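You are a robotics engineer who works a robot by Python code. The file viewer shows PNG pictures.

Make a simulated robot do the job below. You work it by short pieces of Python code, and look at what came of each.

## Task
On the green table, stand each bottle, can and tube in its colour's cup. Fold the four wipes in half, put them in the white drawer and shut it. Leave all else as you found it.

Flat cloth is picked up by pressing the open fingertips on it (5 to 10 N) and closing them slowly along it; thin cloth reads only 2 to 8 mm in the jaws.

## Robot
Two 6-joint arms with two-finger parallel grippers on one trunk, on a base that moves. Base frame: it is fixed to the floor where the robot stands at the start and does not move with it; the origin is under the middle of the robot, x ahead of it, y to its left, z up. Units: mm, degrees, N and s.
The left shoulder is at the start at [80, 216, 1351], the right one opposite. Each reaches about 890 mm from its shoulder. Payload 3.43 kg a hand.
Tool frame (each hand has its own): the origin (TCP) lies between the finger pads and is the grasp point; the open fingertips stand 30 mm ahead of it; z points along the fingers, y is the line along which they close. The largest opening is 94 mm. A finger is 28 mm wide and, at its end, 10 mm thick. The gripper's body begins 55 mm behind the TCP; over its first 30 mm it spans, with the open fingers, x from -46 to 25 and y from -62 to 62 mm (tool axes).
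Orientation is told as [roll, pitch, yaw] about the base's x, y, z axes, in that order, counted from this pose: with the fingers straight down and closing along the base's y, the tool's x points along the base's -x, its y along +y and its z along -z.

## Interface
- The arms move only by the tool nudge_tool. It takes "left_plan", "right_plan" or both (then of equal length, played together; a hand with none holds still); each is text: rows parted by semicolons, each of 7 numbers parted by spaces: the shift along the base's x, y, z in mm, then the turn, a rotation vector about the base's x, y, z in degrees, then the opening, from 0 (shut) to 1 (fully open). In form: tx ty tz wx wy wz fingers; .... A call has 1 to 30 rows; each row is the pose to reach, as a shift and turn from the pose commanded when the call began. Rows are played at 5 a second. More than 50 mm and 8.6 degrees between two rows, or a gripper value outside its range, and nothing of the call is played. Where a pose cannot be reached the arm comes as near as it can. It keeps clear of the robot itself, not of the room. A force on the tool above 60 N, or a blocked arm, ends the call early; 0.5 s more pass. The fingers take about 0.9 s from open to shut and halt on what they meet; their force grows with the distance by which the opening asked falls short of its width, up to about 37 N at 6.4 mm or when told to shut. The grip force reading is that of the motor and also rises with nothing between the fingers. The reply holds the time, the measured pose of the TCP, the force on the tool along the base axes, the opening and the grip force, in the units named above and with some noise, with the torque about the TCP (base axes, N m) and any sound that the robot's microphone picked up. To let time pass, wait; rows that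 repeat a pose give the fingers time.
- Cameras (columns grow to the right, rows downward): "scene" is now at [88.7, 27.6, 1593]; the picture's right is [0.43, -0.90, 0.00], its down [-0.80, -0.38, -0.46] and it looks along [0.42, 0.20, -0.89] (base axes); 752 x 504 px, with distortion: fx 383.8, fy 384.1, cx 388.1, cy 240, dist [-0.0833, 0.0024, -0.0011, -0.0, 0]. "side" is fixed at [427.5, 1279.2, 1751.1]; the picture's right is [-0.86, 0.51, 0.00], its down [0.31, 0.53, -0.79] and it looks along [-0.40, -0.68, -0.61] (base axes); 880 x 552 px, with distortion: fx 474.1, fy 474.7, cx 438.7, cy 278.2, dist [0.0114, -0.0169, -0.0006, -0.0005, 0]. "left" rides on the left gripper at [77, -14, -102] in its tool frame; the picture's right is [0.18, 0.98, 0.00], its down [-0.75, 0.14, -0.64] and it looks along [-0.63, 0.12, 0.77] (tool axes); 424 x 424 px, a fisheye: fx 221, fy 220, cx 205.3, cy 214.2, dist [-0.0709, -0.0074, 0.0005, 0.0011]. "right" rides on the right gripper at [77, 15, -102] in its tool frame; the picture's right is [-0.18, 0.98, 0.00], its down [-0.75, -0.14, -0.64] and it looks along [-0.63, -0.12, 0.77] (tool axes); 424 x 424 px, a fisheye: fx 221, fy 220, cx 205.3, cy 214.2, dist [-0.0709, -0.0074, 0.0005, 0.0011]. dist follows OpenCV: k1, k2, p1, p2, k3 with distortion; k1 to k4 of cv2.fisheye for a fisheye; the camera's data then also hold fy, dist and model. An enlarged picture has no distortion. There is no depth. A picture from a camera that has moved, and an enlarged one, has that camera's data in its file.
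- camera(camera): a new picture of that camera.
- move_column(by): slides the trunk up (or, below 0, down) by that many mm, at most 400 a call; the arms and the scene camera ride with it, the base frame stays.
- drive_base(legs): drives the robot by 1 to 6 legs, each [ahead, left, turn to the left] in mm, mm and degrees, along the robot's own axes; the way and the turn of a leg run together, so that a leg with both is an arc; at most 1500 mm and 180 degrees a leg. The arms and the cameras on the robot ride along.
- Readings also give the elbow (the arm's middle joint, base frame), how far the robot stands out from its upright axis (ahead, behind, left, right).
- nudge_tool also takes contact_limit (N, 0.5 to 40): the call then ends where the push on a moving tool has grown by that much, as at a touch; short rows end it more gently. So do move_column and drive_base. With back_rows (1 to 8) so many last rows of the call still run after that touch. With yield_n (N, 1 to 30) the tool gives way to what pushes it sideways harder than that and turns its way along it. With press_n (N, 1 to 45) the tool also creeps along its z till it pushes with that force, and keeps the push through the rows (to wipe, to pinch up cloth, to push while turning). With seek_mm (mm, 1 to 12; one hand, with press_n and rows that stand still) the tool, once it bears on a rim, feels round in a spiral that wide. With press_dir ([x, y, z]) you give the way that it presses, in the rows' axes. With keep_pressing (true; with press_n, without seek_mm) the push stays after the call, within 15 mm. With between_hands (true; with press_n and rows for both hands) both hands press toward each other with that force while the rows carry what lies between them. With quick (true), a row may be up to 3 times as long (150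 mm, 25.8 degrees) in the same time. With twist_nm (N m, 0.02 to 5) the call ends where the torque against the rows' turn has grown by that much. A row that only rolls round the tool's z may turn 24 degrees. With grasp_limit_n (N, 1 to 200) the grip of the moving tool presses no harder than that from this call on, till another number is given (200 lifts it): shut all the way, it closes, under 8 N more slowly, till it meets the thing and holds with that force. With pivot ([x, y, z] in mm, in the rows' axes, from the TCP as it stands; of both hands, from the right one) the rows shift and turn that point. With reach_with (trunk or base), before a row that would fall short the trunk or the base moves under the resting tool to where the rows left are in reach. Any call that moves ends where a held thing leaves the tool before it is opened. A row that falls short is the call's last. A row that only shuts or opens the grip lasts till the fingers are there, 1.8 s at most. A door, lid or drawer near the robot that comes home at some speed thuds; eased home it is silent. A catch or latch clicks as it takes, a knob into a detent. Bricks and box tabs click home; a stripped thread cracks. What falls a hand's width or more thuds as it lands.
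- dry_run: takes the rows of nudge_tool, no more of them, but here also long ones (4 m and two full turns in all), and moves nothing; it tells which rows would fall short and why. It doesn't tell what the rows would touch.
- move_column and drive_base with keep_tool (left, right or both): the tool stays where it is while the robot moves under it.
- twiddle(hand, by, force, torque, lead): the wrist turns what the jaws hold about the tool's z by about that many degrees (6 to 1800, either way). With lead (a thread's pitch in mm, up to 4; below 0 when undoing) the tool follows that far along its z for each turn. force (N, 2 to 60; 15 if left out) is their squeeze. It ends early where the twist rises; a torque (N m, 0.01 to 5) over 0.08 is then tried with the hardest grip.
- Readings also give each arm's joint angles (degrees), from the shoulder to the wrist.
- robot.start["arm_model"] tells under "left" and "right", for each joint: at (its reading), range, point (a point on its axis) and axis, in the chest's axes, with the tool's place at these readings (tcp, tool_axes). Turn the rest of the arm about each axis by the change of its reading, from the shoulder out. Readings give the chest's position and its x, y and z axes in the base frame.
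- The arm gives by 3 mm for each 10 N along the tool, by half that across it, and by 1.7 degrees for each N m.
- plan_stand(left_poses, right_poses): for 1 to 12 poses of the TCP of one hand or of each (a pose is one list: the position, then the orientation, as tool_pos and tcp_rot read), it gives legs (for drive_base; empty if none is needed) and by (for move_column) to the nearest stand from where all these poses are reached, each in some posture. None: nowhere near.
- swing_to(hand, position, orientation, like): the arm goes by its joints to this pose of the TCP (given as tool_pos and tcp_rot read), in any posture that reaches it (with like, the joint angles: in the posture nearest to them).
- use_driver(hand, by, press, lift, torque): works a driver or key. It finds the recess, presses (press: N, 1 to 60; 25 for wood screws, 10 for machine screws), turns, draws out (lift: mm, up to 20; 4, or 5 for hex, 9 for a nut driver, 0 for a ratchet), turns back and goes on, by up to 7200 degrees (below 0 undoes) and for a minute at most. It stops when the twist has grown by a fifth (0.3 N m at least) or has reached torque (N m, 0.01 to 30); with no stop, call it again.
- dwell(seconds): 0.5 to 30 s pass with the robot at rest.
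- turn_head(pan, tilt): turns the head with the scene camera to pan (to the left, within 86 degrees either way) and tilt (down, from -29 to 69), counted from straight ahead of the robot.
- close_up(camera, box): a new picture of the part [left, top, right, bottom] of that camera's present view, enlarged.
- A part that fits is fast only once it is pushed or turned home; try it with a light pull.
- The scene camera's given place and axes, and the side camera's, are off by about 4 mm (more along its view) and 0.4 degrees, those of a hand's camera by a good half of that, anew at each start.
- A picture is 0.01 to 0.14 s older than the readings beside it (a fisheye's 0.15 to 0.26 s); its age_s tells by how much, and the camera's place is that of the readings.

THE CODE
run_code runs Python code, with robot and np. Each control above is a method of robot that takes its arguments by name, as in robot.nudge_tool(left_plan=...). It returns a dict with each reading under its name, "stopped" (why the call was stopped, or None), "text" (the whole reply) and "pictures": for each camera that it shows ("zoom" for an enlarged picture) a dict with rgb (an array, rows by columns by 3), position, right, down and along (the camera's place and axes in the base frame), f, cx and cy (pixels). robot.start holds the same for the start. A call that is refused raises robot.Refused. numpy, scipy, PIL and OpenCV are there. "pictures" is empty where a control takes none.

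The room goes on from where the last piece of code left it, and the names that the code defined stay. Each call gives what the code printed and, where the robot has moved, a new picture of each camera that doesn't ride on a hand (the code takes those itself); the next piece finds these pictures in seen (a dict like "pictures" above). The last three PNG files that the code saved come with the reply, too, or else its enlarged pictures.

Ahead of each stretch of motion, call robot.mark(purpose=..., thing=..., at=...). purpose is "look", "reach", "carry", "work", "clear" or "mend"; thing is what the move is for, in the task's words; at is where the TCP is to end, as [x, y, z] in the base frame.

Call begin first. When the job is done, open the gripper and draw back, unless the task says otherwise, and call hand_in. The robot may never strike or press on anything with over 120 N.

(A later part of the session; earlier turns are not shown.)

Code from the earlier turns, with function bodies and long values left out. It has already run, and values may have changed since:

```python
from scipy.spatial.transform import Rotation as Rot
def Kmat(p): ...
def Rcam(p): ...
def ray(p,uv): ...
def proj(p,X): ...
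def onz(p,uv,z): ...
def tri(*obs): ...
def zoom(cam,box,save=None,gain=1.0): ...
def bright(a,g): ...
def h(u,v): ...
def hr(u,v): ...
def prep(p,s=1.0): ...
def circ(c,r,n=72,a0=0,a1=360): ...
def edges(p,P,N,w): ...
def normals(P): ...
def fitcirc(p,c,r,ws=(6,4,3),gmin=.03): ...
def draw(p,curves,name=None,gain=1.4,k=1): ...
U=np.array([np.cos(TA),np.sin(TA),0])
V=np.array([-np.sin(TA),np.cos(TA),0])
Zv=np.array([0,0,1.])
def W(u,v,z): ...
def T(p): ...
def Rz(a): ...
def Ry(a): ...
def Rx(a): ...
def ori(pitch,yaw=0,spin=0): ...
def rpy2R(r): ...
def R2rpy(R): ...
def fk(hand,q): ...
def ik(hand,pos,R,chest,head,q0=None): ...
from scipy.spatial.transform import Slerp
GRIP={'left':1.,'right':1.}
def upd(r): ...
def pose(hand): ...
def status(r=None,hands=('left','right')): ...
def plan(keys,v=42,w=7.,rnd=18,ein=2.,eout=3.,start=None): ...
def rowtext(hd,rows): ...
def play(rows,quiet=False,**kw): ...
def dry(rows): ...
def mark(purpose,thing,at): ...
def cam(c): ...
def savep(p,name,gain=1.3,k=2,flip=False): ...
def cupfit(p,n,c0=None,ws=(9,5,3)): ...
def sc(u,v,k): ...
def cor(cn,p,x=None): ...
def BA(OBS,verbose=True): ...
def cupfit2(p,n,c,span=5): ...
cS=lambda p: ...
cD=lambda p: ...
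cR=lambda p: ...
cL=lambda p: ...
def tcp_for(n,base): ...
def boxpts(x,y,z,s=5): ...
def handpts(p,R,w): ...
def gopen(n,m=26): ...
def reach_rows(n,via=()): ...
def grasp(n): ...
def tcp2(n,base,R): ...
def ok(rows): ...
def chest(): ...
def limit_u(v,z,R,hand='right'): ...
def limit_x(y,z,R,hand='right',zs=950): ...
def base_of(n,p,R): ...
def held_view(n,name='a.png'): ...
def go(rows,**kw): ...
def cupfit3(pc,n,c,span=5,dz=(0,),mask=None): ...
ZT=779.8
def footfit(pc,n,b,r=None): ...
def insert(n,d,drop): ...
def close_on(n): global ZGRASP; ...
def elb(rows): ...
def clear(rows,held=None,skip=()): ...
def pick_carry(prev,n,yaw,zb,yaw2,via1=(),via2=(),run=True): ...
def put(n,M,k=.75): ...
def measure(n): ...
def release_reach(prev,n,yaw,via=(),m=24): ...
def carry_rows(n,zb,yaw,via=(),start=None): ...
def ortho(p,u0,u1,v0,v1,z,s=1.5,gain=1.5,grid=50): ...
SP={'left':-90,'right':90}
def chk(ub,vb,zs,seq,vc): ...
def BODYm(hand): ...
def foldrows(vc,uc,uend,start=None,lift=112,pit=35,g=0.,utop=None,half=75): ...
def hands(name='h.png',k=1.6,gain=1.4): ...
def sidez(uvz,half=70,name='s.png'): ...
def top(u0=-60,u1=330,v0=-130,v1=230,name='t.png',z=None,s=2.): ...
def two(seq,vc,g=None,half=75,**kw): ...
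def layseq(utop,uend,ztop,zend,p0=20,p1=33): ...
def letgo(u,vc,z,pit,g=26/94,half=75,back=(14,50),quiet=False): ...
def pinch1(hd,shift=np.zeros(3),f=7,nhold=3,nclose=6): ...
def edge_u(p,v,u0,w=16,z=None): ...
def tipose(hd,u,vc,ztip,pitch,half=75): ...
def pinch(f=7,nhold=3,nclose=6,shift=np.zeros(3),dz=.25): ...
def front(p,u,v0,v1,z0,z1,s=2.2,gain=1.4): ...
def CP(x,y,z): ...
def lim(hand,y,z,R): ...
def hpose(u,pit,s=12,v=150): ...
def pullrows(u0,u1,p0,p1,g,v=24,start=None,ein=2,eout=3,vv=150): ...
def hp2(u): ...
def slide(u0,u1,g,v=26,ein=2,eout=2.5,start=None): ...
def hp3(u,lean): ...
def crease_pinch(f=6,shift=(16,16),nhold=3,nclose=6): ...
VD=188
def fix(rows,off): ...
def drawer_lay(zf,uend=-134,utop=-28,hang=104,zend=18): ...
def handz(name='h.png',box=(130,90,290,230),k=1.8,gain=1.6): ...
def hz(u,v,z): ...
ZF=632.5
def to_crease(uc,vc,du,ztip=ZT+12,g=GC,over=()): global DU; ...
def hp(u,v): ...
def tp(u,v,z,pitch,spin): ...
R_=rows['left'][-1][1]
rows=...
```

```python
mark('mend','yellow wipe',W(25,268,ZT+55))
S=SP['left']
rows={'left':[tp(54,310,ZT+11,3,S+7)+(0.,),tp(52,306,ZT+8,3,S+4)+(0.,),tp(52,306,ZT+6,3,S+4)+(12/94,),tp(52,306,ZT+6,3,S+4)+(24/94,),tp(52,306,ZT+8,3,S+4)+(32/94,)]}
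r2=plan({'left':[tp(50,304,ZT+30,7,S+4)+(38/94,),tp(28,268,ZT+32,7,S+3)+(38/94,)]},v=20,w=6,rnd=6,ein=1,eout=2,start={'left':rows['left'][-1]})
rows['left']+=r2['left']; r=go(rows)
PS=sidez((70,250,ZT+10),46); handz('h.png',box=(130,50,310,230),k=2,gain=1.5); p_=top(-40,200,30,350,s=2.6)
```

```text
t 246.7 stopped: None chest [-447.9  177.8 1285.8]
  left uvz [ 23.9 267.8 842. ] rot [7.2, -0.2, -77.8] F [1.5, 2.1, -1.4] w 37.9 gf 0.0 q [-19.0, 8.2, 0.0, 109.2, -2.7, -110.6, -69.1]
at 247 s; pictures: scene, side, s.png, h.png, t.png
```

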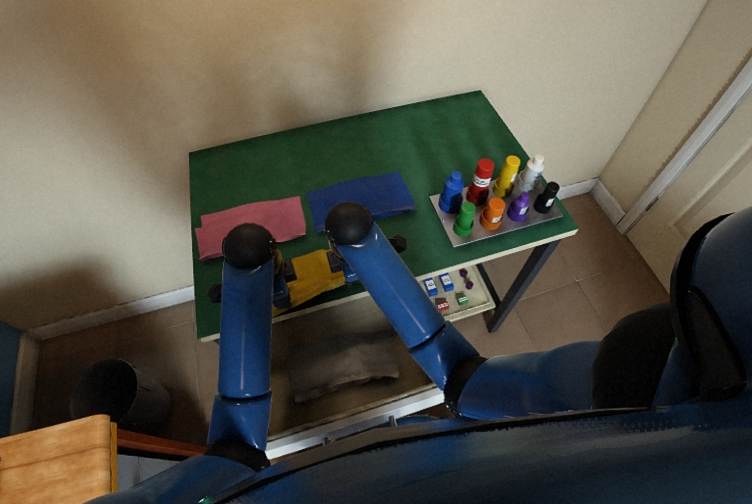

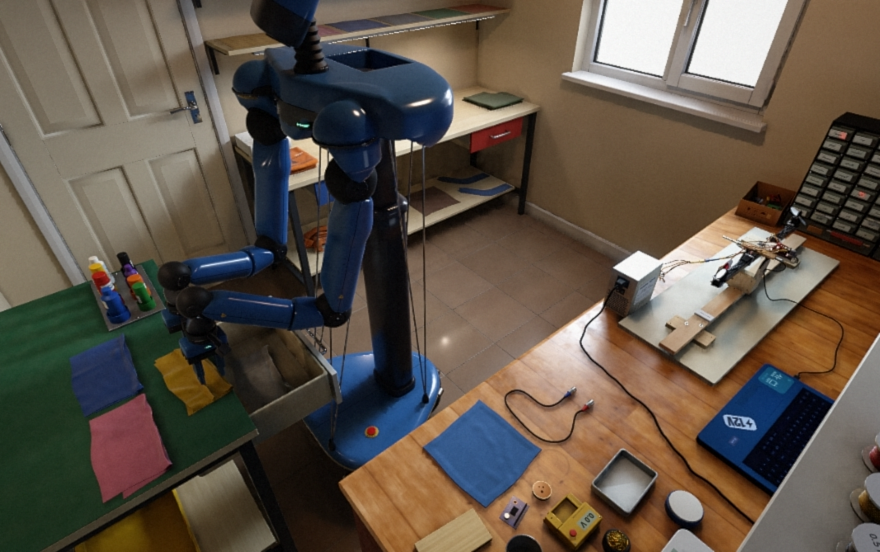

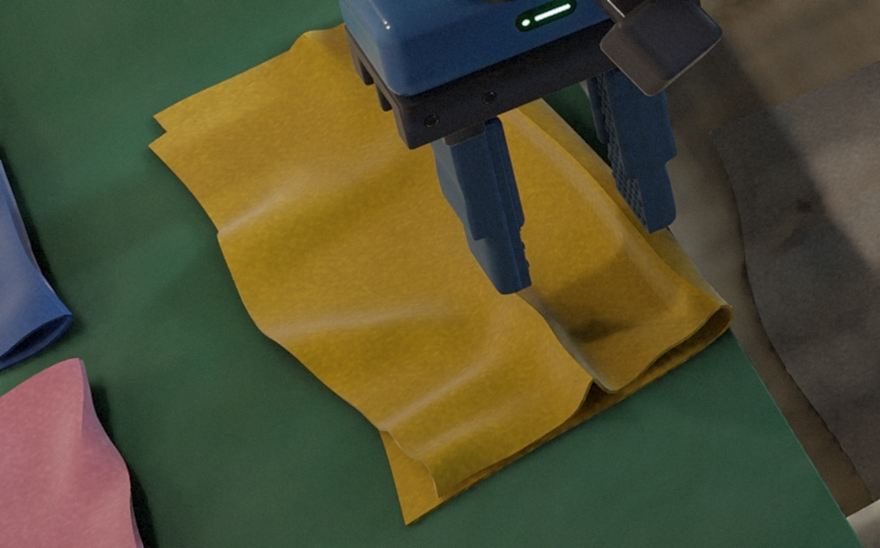

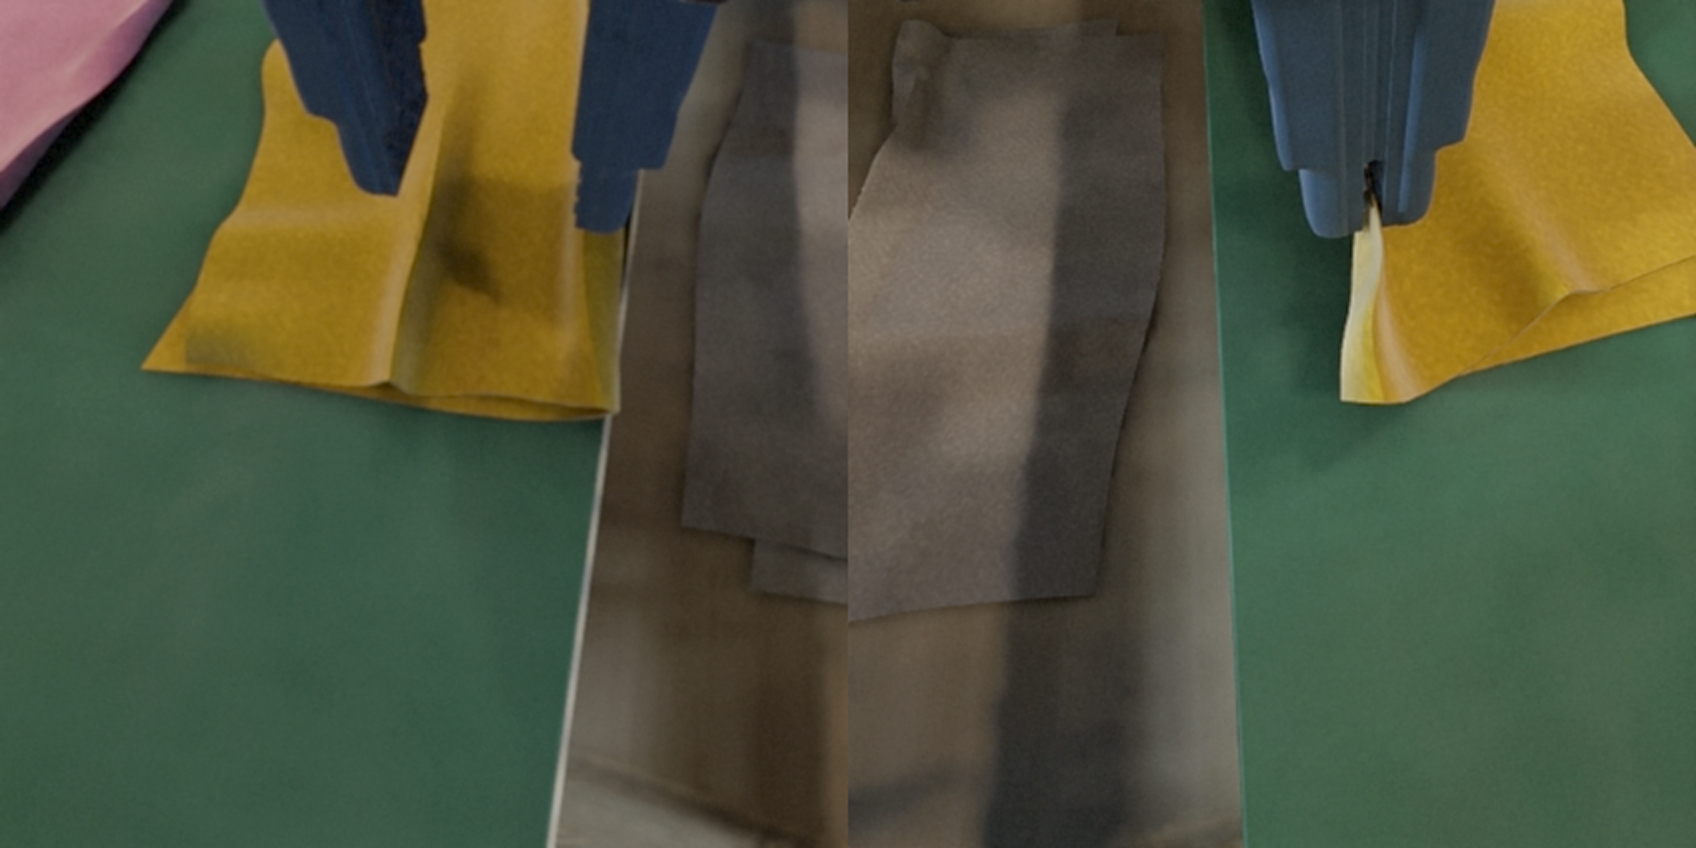

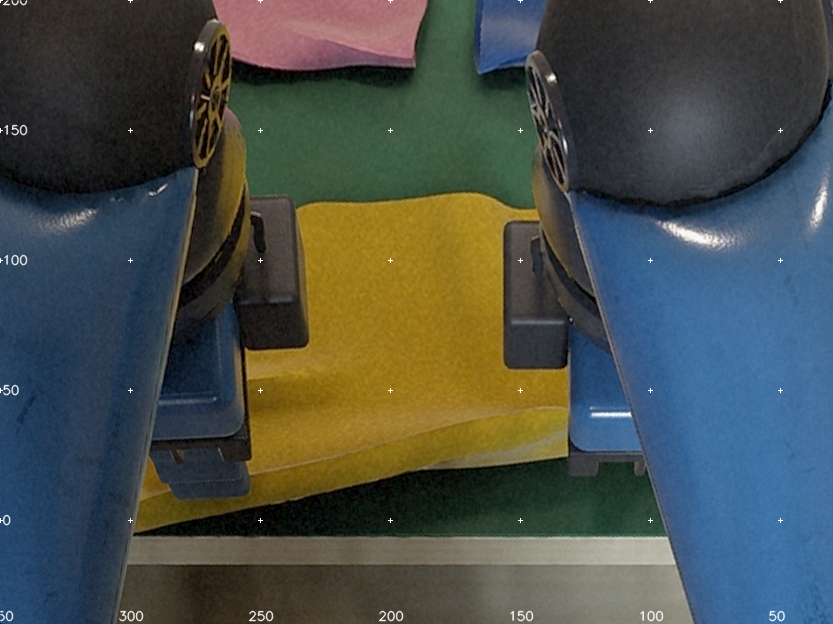

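```python
mark('reach','yellow wipe',W(17,261,ZT+36))
rows=plan({'left':[tp(19,262,ZT+18,4,S+4)+(38/94,),tp(18,261,ZT+7,1,S+5)+(38/94,)]},v=14,w=5,rnd=3,ein=1,eout=2)
r=go(rows)
PS=sidez((30,270,ZT+10),30); handz('h.png',box=(130,70,310,250),k=2,gain=1.5)
```

```text
t 247.9 stopped: None chest [-447.8  177.9 1285.8]
  left uvz [ 17.9 260.8 816.9] rot [1.2, -0.1, -76.0] F [0.7, 0.7, -0.8] w 37.9 gf 0.2 q [-19.2, 9.5, 0.0, 103.0, -0.5, -111.4, -66.2]
at 248 s; pictures: scene, side, s.png, h.png
```

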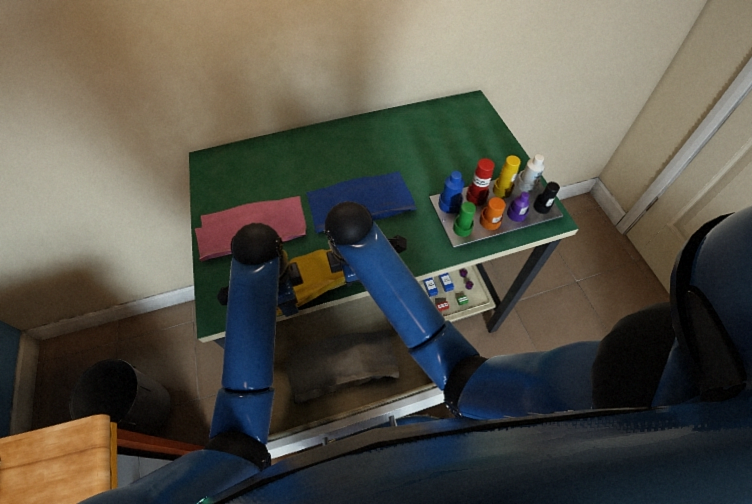

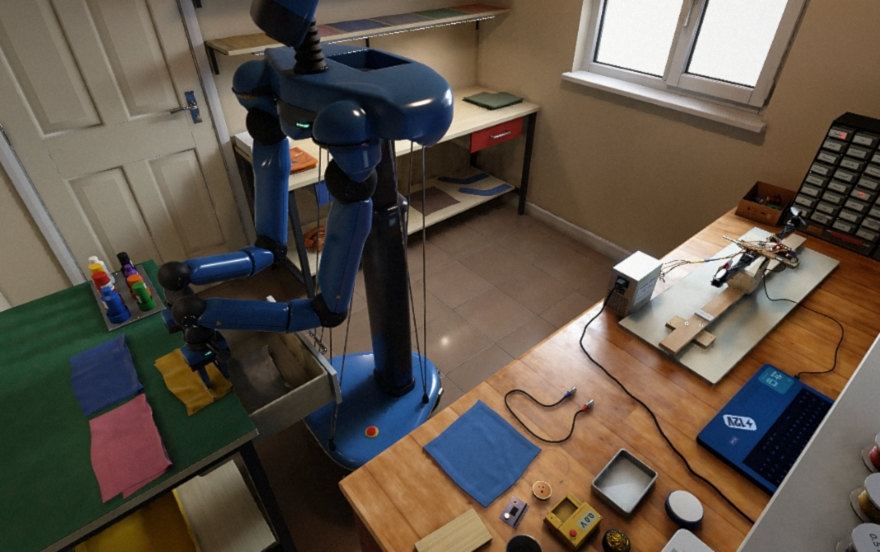

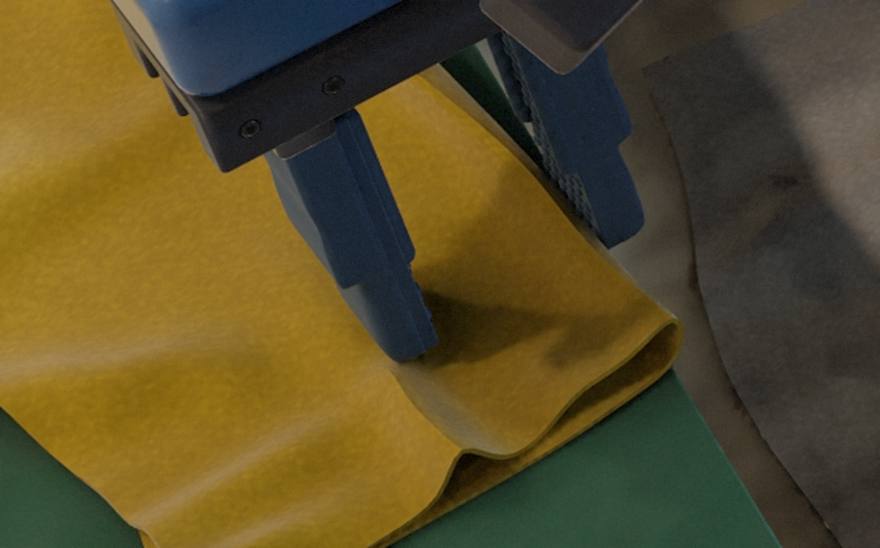

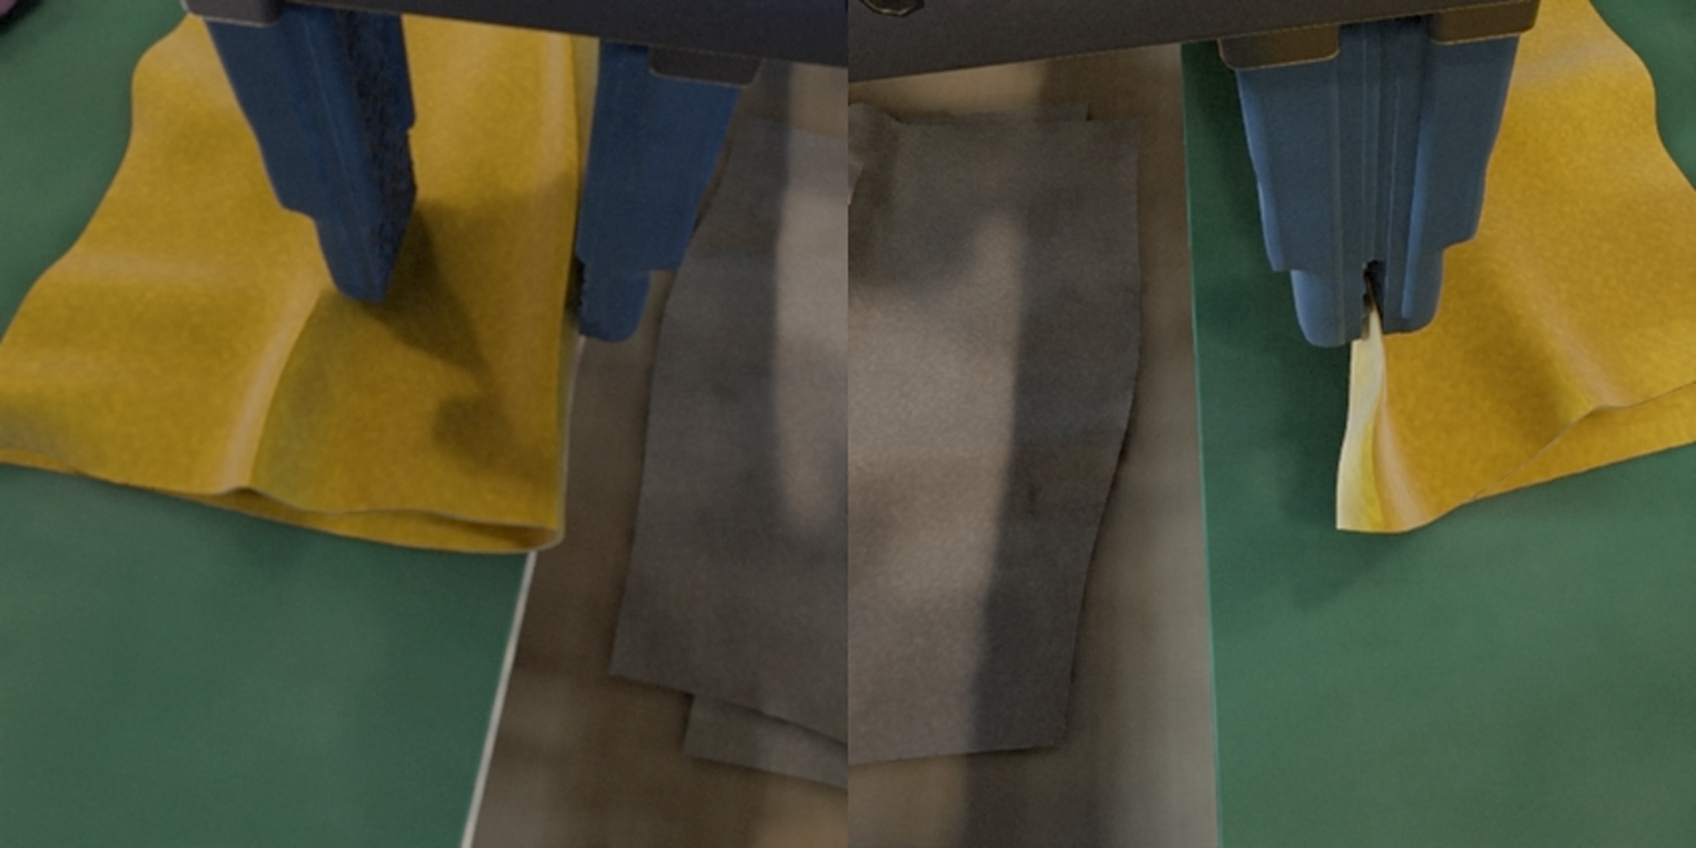

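```python
def crease_pinch1(hd,R1,f=5,sh=16,nhold=2,nclose=6):
    p,R=pose(hd); tip=p+30*R[:,2]; g0=GRIP[hd]; gs=[g0]*nhold+list(np.linspace(g0,12/94,nclose)[1:])+[0,0,0,0]
    lag=[g0]+gs[:-1]; lag[-3]=lag[-4]/2; sl=Slerp([0,1],Rot.from_matrix([R,R1])); rows=[]
    for i,(g,l) in enumerate(zip(gs,lag)):
        Ri=sl(min(1,(i+1)/4)).as_matrix(); rows.append((tip-30*Ri[:,2]+U*sh*(1-l/g0)-Zv*(3*min(1,(i+1)/2)+.1*i),Ri,g))
    return play({hd:rows},press_n=f)
r=crease_pinch1('left',ori(3,0,S+5))
PS=sidez((50,270,ZT+10),36); handz('h.png',box=(130,70,310,250),k=2,gain=1.5)
```

```text
t 250.8 stopped: None chest [-448.6  177.8 1285.8]
  left uvz [ 32.3 260.3 811.9] rot [2.6, -0.5, -75.9] F [-0.9, -2.5, 4.5] w 2.9 gf 37.0 q [-18.7, 10.7, 0.0, 100.5, -0.6, -108.5, -66.7]
at 251 s; pictures: scene, side, s.png, h.png
```

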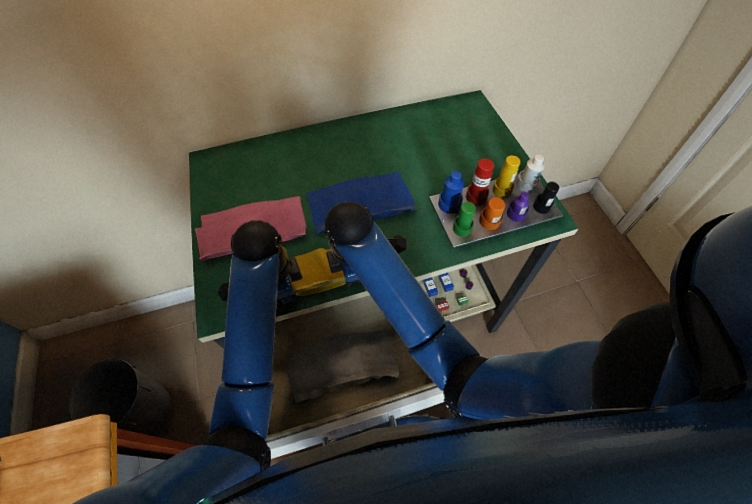

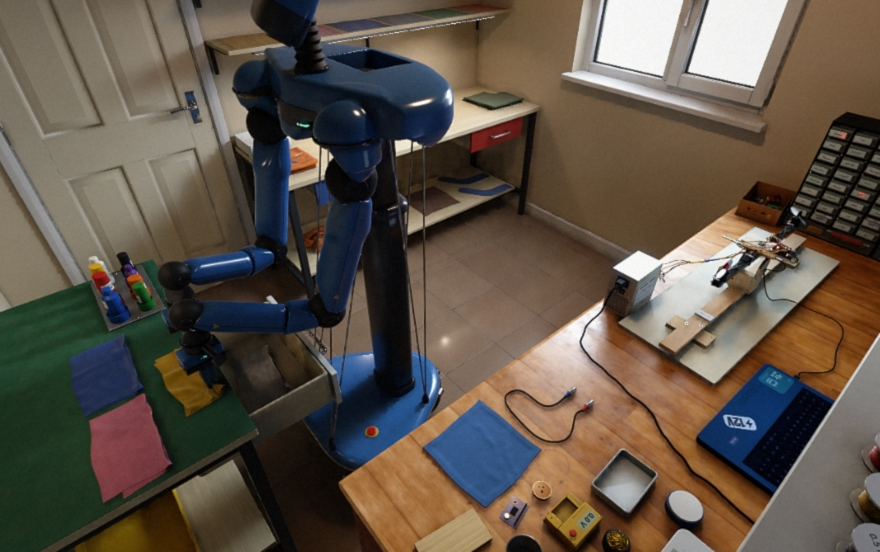

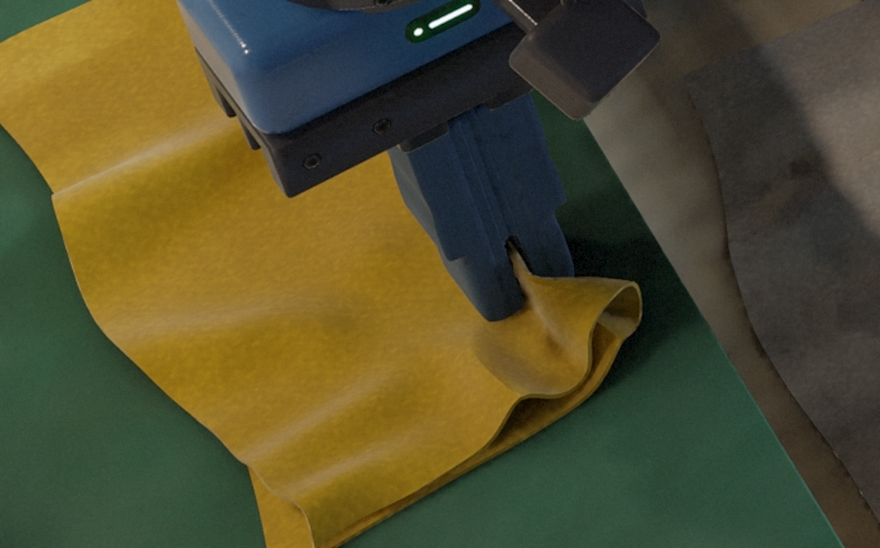

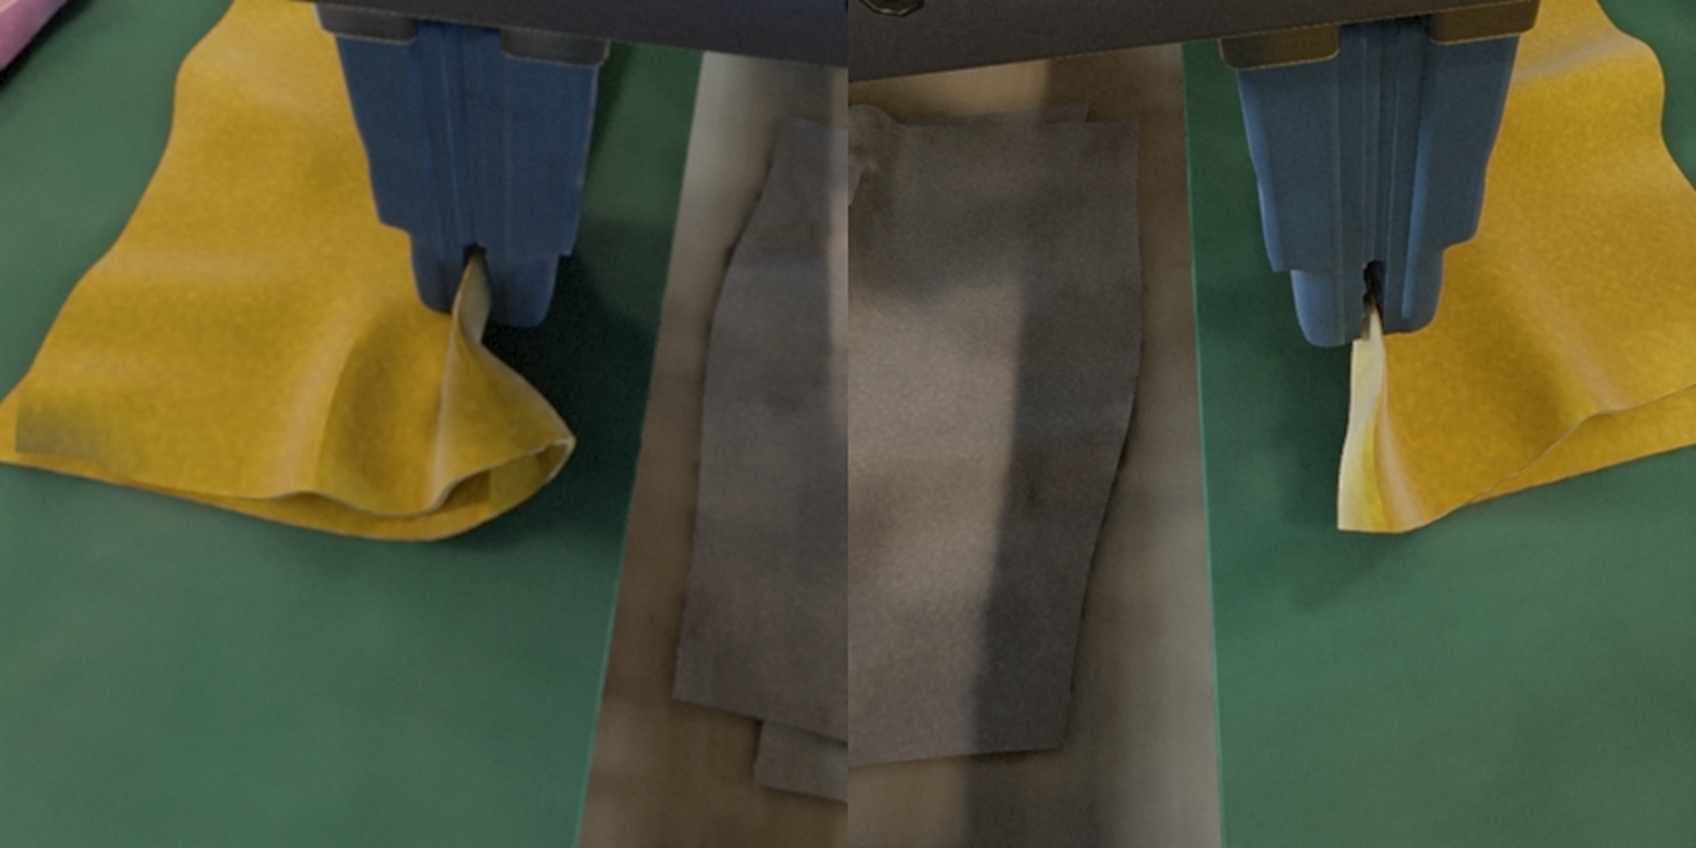

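```python
mark('carry','yellow wipe',W(-137,VD,ZF+56))
DU={'left':0.,'right':0.}
seq=[(36,ZT+55,12),(32,ZT+104,23),(-20,ZT+108,25),(-48,ZT+70,22),(-46,ZF+168,19)]
rows=two(seq,VD,0.,v=28,w=5,rnd=12,eout=3)
print(len(rows['left']))
r=go(rows)
PS=sidez((-46,215,ZF+120),50); hands('h.png',k=2,gain=1.7)
```

```text
13
t 253.8 stopped: None chest [-448.   177.8 1285.8]
  left uvz [-55.9 263.6 827.5] rot [19.1, 0.1, -80.5] F [0.7, -1.9, -2.0] w 2.9 gf 36.8 q [-28.0, -10.0, 0.0, 124.6, -9.1, -97.6, -64.3]
  right uvz [-55.9 113.3 829.5] rot [-19.3, -0.3, 99.2] F [0.5, 4.0, 0.0] w 2.2 gf 36.8 q [-31.6, -8.4, 0.0, 123.5, -9.8, -98.3, -61.2]
at 255 s; pictures: scene, side, s.png, h.png
```

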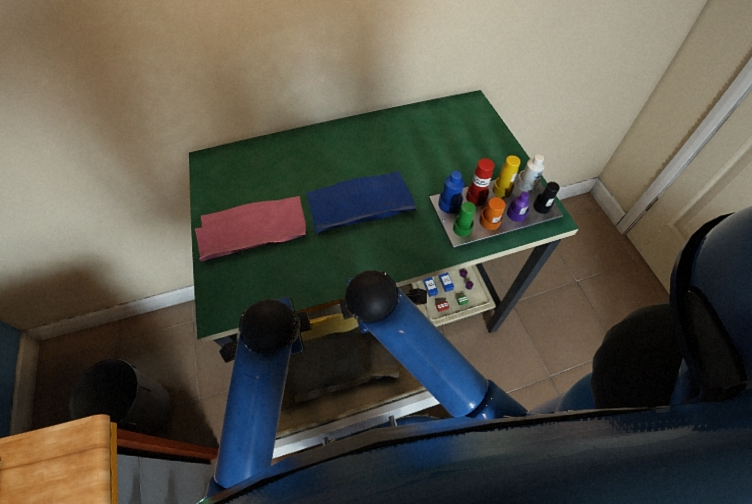

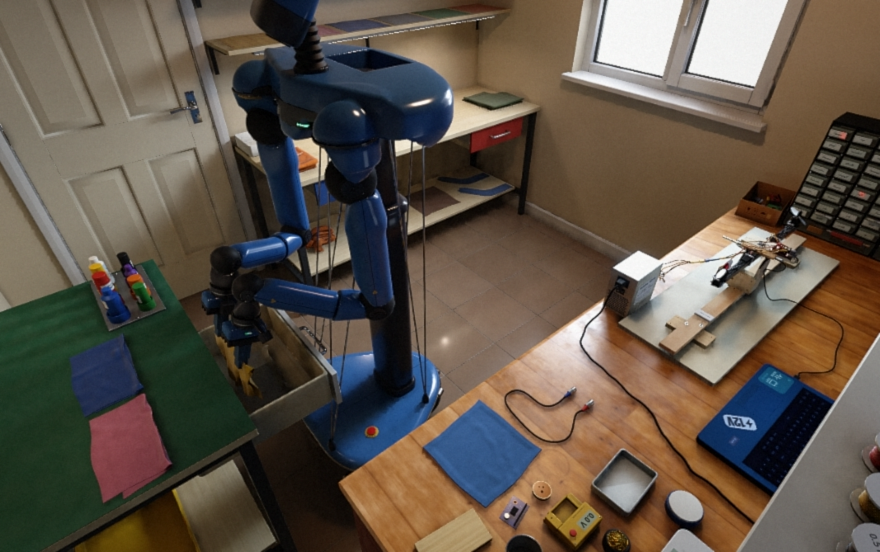

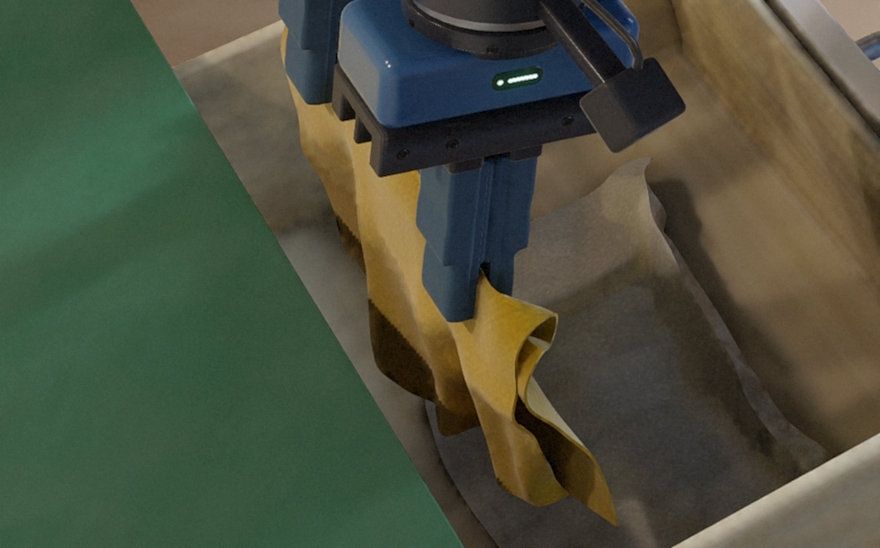

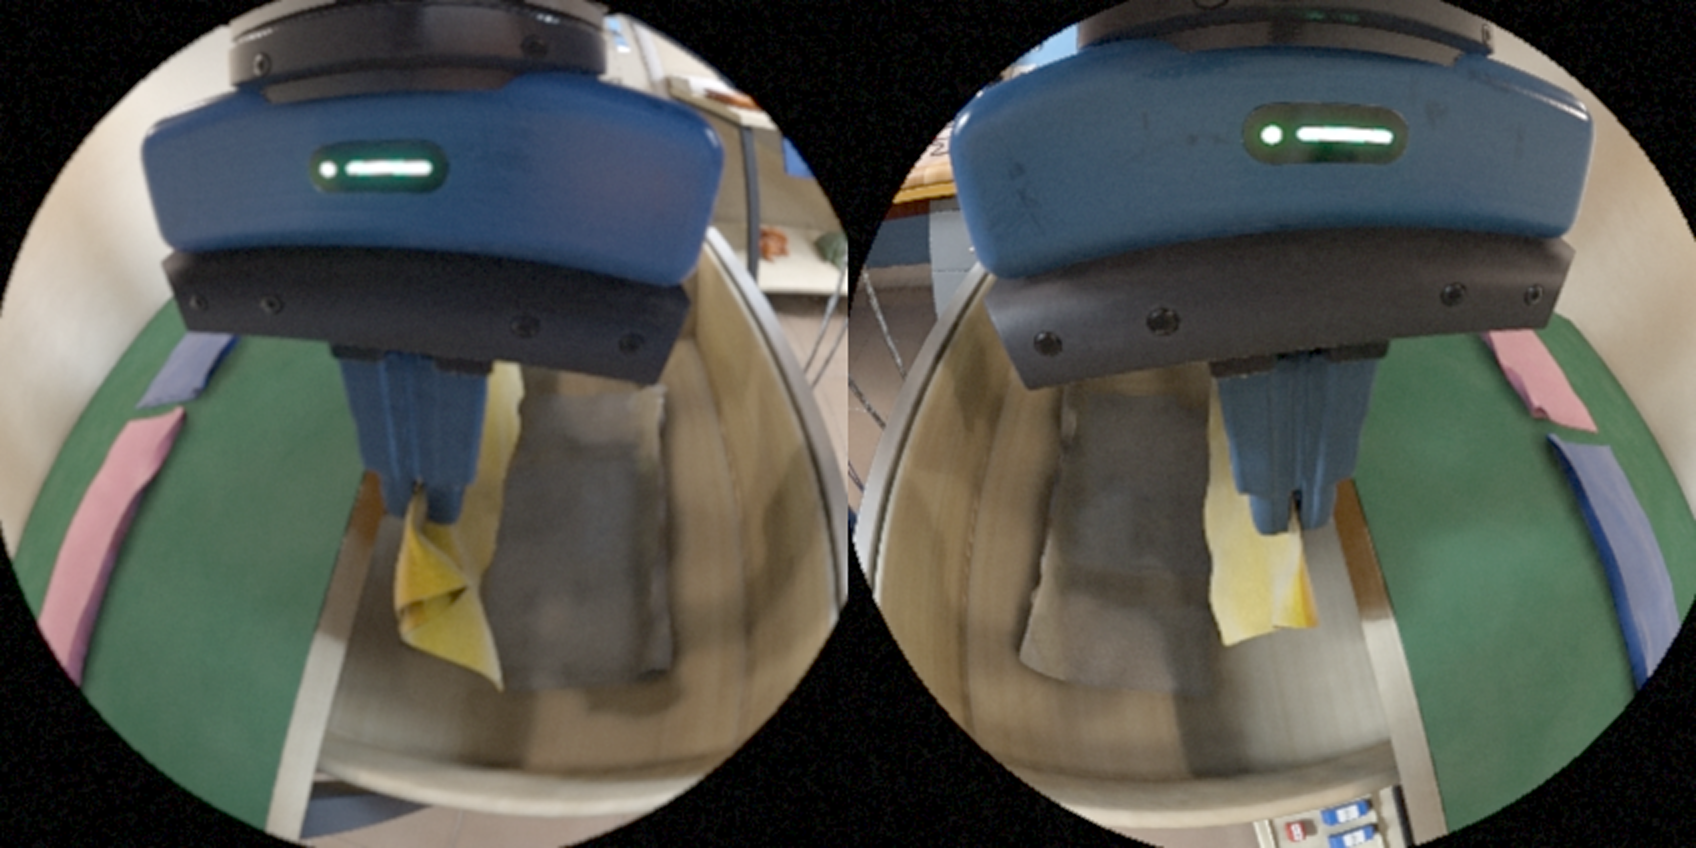

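```python
seq=[(-34,ZF+133,18,0,VD),(-31,ZF+112,18,0,VD),(-58,ZF+101,17,0,VD),(-86,ZF+88,15,0,VD),(-111,ZF+68,12,0,VD),(-128,ZF+46,10,0,VD),(-134,ZF+27,9,0,VD)]
rows=two(seq,VD,0.,v=18,w=4,rnd=5)
print(len(rows['left']))
r=go(rows)
PS=sidez((-90,190,ZF+30),52); hands('h.png',k=2,gain=1.9)
```

```text
14
t 259.1 stopped: None chest [-448.   177.8 1285.8]
  left uvz [-138.4  262.8  688.7] rot [9.3, -0.1, -80.8] F [1.5, -2.2, 0.4] w 2.9 gf 37.0 q [-33.6, -18.7, 0.0, 108.3, -5.1, -81.7, -56.1]
  right uvz [-138.2  112.5  688.6] rot [-8.8, -0.1, 99.2] F [0.3, 4.5, 0.7] w 2.2 gf 37.7 q [-37.1, -16.7, 0.0, 106.7, -5.3, -83.0, -52.6]
at 259 s; pictures: scene, side, s.png, h.png
```

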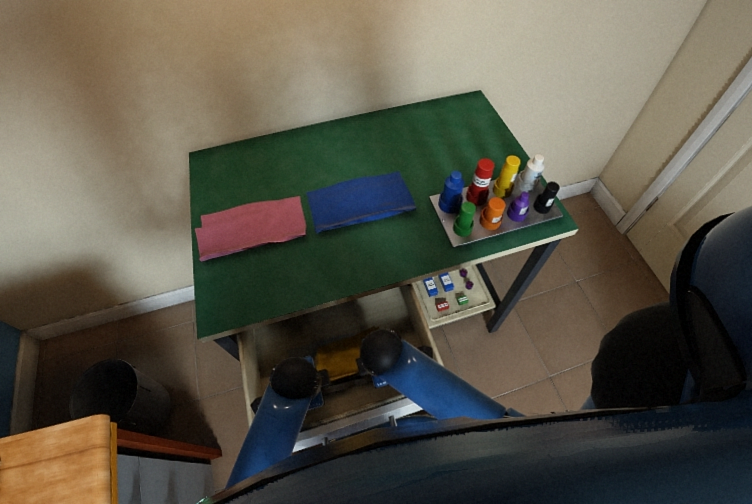

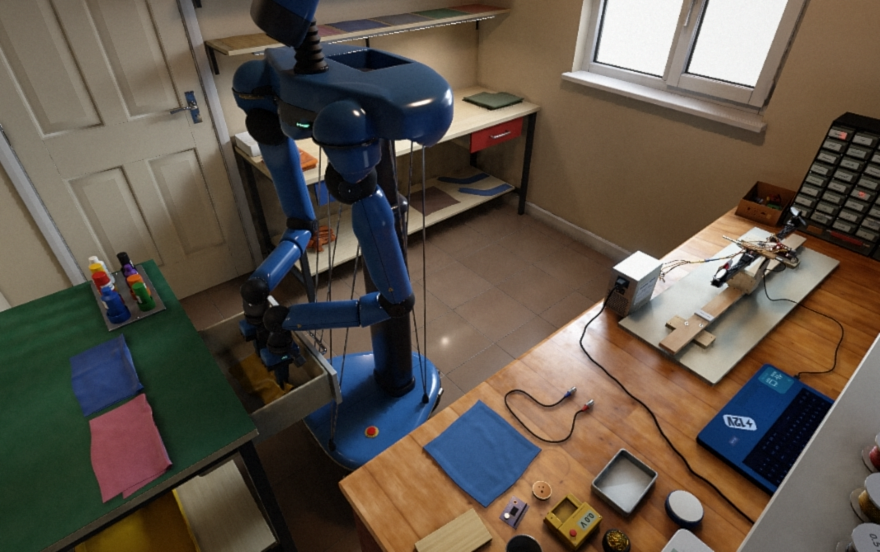

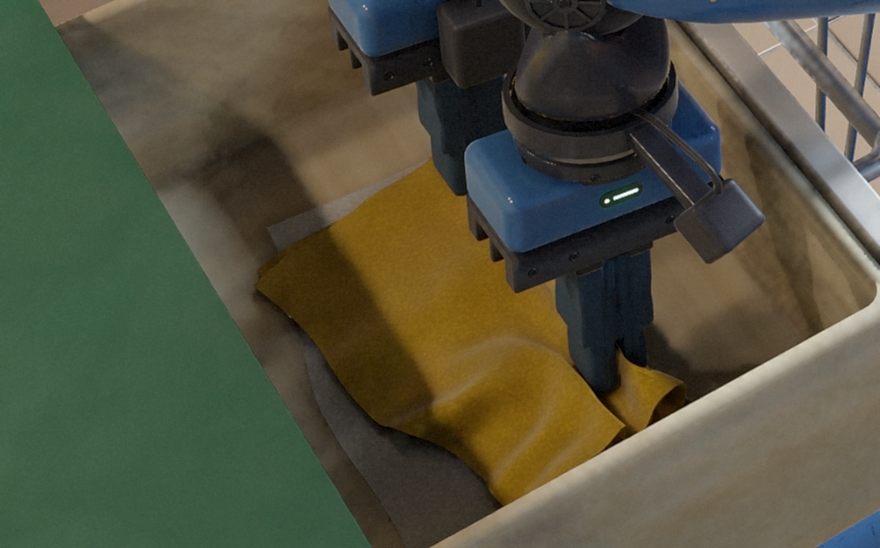

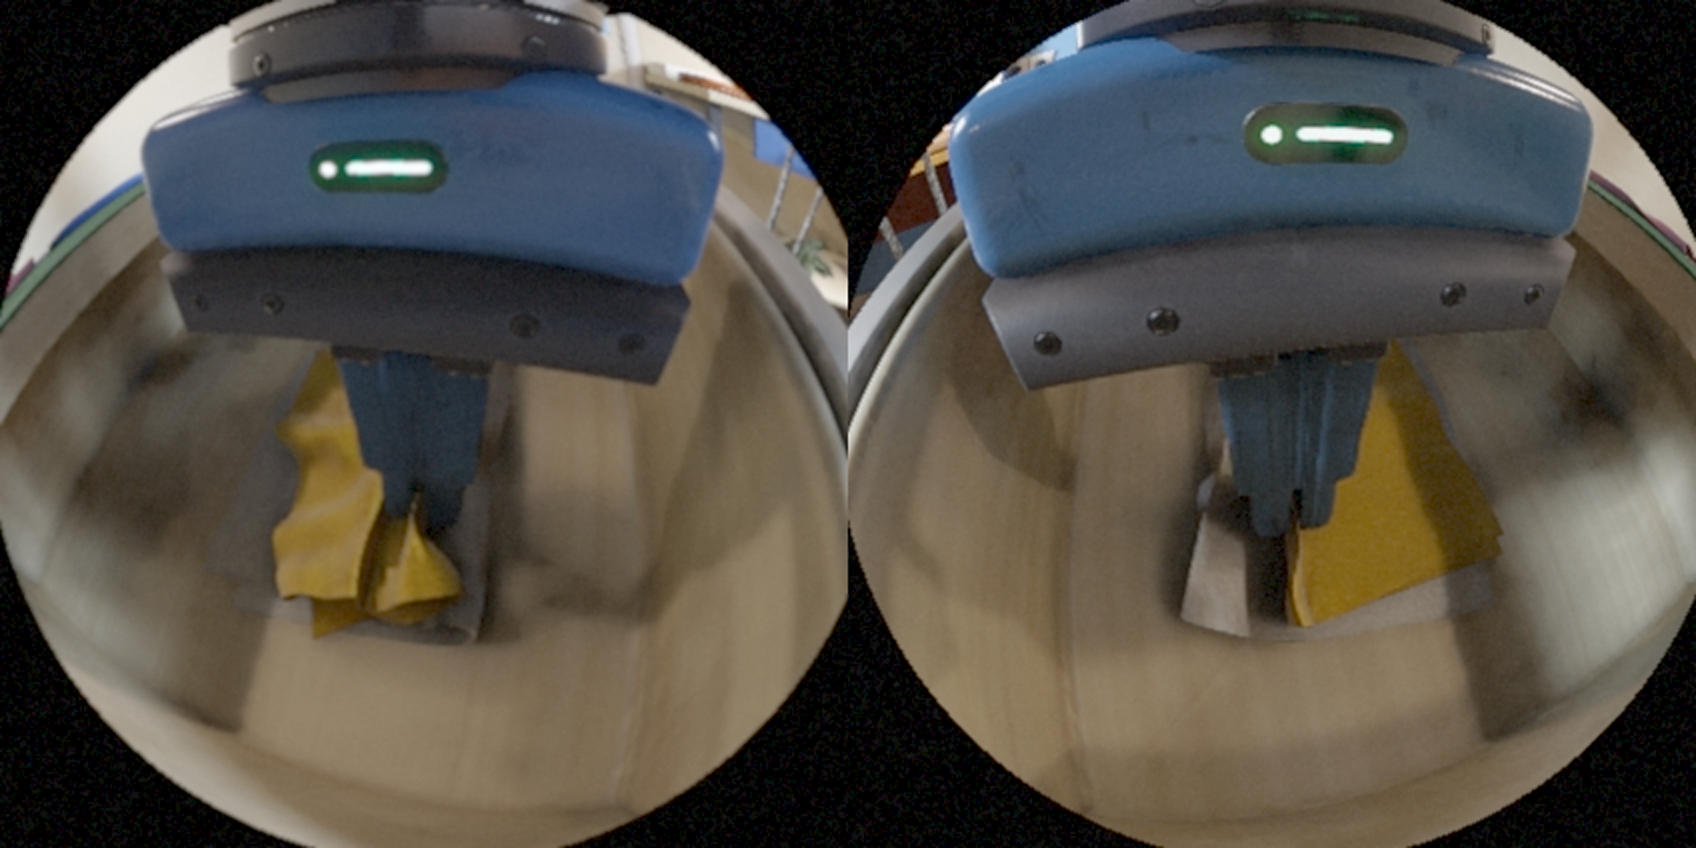

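```python
handz('h.png',box=(120,60,320,260),k=2,gain=2.0)
D_=cD(PS)
for nm,b in[('R top',(257,288)),('R bot',(259,268)),('edge',(386,425)),('Lnear',(500,505)),('wave',(625,428))]: print(nm,T(onz(D_,b,ZF+7)),T(onz(D_,b,ZF+20)))
```

```text
R top [-34.   98.1 639.5] [-32.5 111.6 652.5]
R bot [-39.3  86.5 639.5] [-37.7 100.2 652.5]
edge [-48.9 213.8 639.5] [-47.2 225.9 652.5]
Lnear [-69.9 287.5 639.5] [-68.  298.8 652.5]
wave [-130.2  283.2  639.5] [-127.6  294.5  652.5]
at 259 s; pictures: h.png
```

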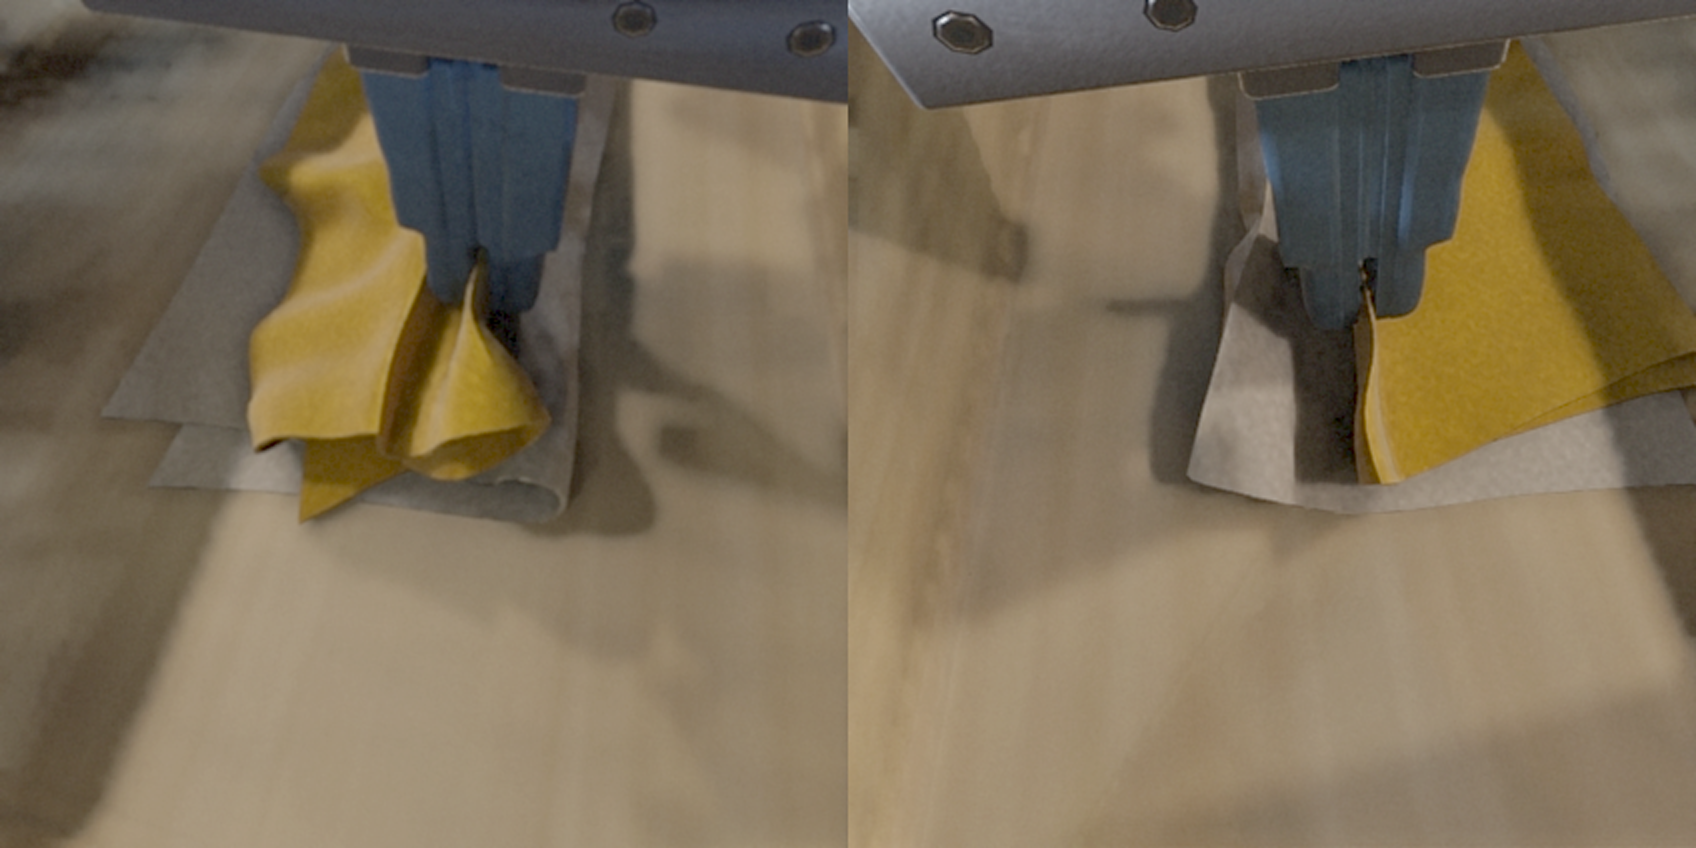

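```python
rows=plan({'left':[tp(-146,262,ZF+35,3,S+3)+(0.,),tp(-165,260.5,ZF+35,-3,S+7)+(0.,)],'right':[tp(-135,113,ZF+30,7,SP['right']+2)+(0.,),tp(-137,113,ZF+29,6,SP['right']+4)+(0.,)]},v=12,w=4,rnd=3,ein=1,eout=2)
print(len(rows['left']))
r=go(rows)
PS=sidez((-100,190,ZF+30),52); handz('h.png',box=(120,60,320,260),k=2,gain=2.0)
```

```text
6
t 260.8 stopped: None chest [-448.1  177.8 1285.8]
  left uvz [-163.3  260.4  697. ] rot [-3.0, 0.4, -74.0] F [4.1, -0.4, -1.0] w 2.9 gf 37.2 q [-31.7, -16.1, 0.0, 108.2, 1.6, -94.7, -51.4]
  right uvz [-140.7  113.1  691. ] rot [-6.1, 0.6, 103.4] F [-1.0, 4.2, 0.0] w 2.2 gf 36.6 q [-36.4, -15.8, 0.0, 106.6, -3.8, -86.0, -57.7]
at 261 s; pictures: scene, side, s.png, h.png
```

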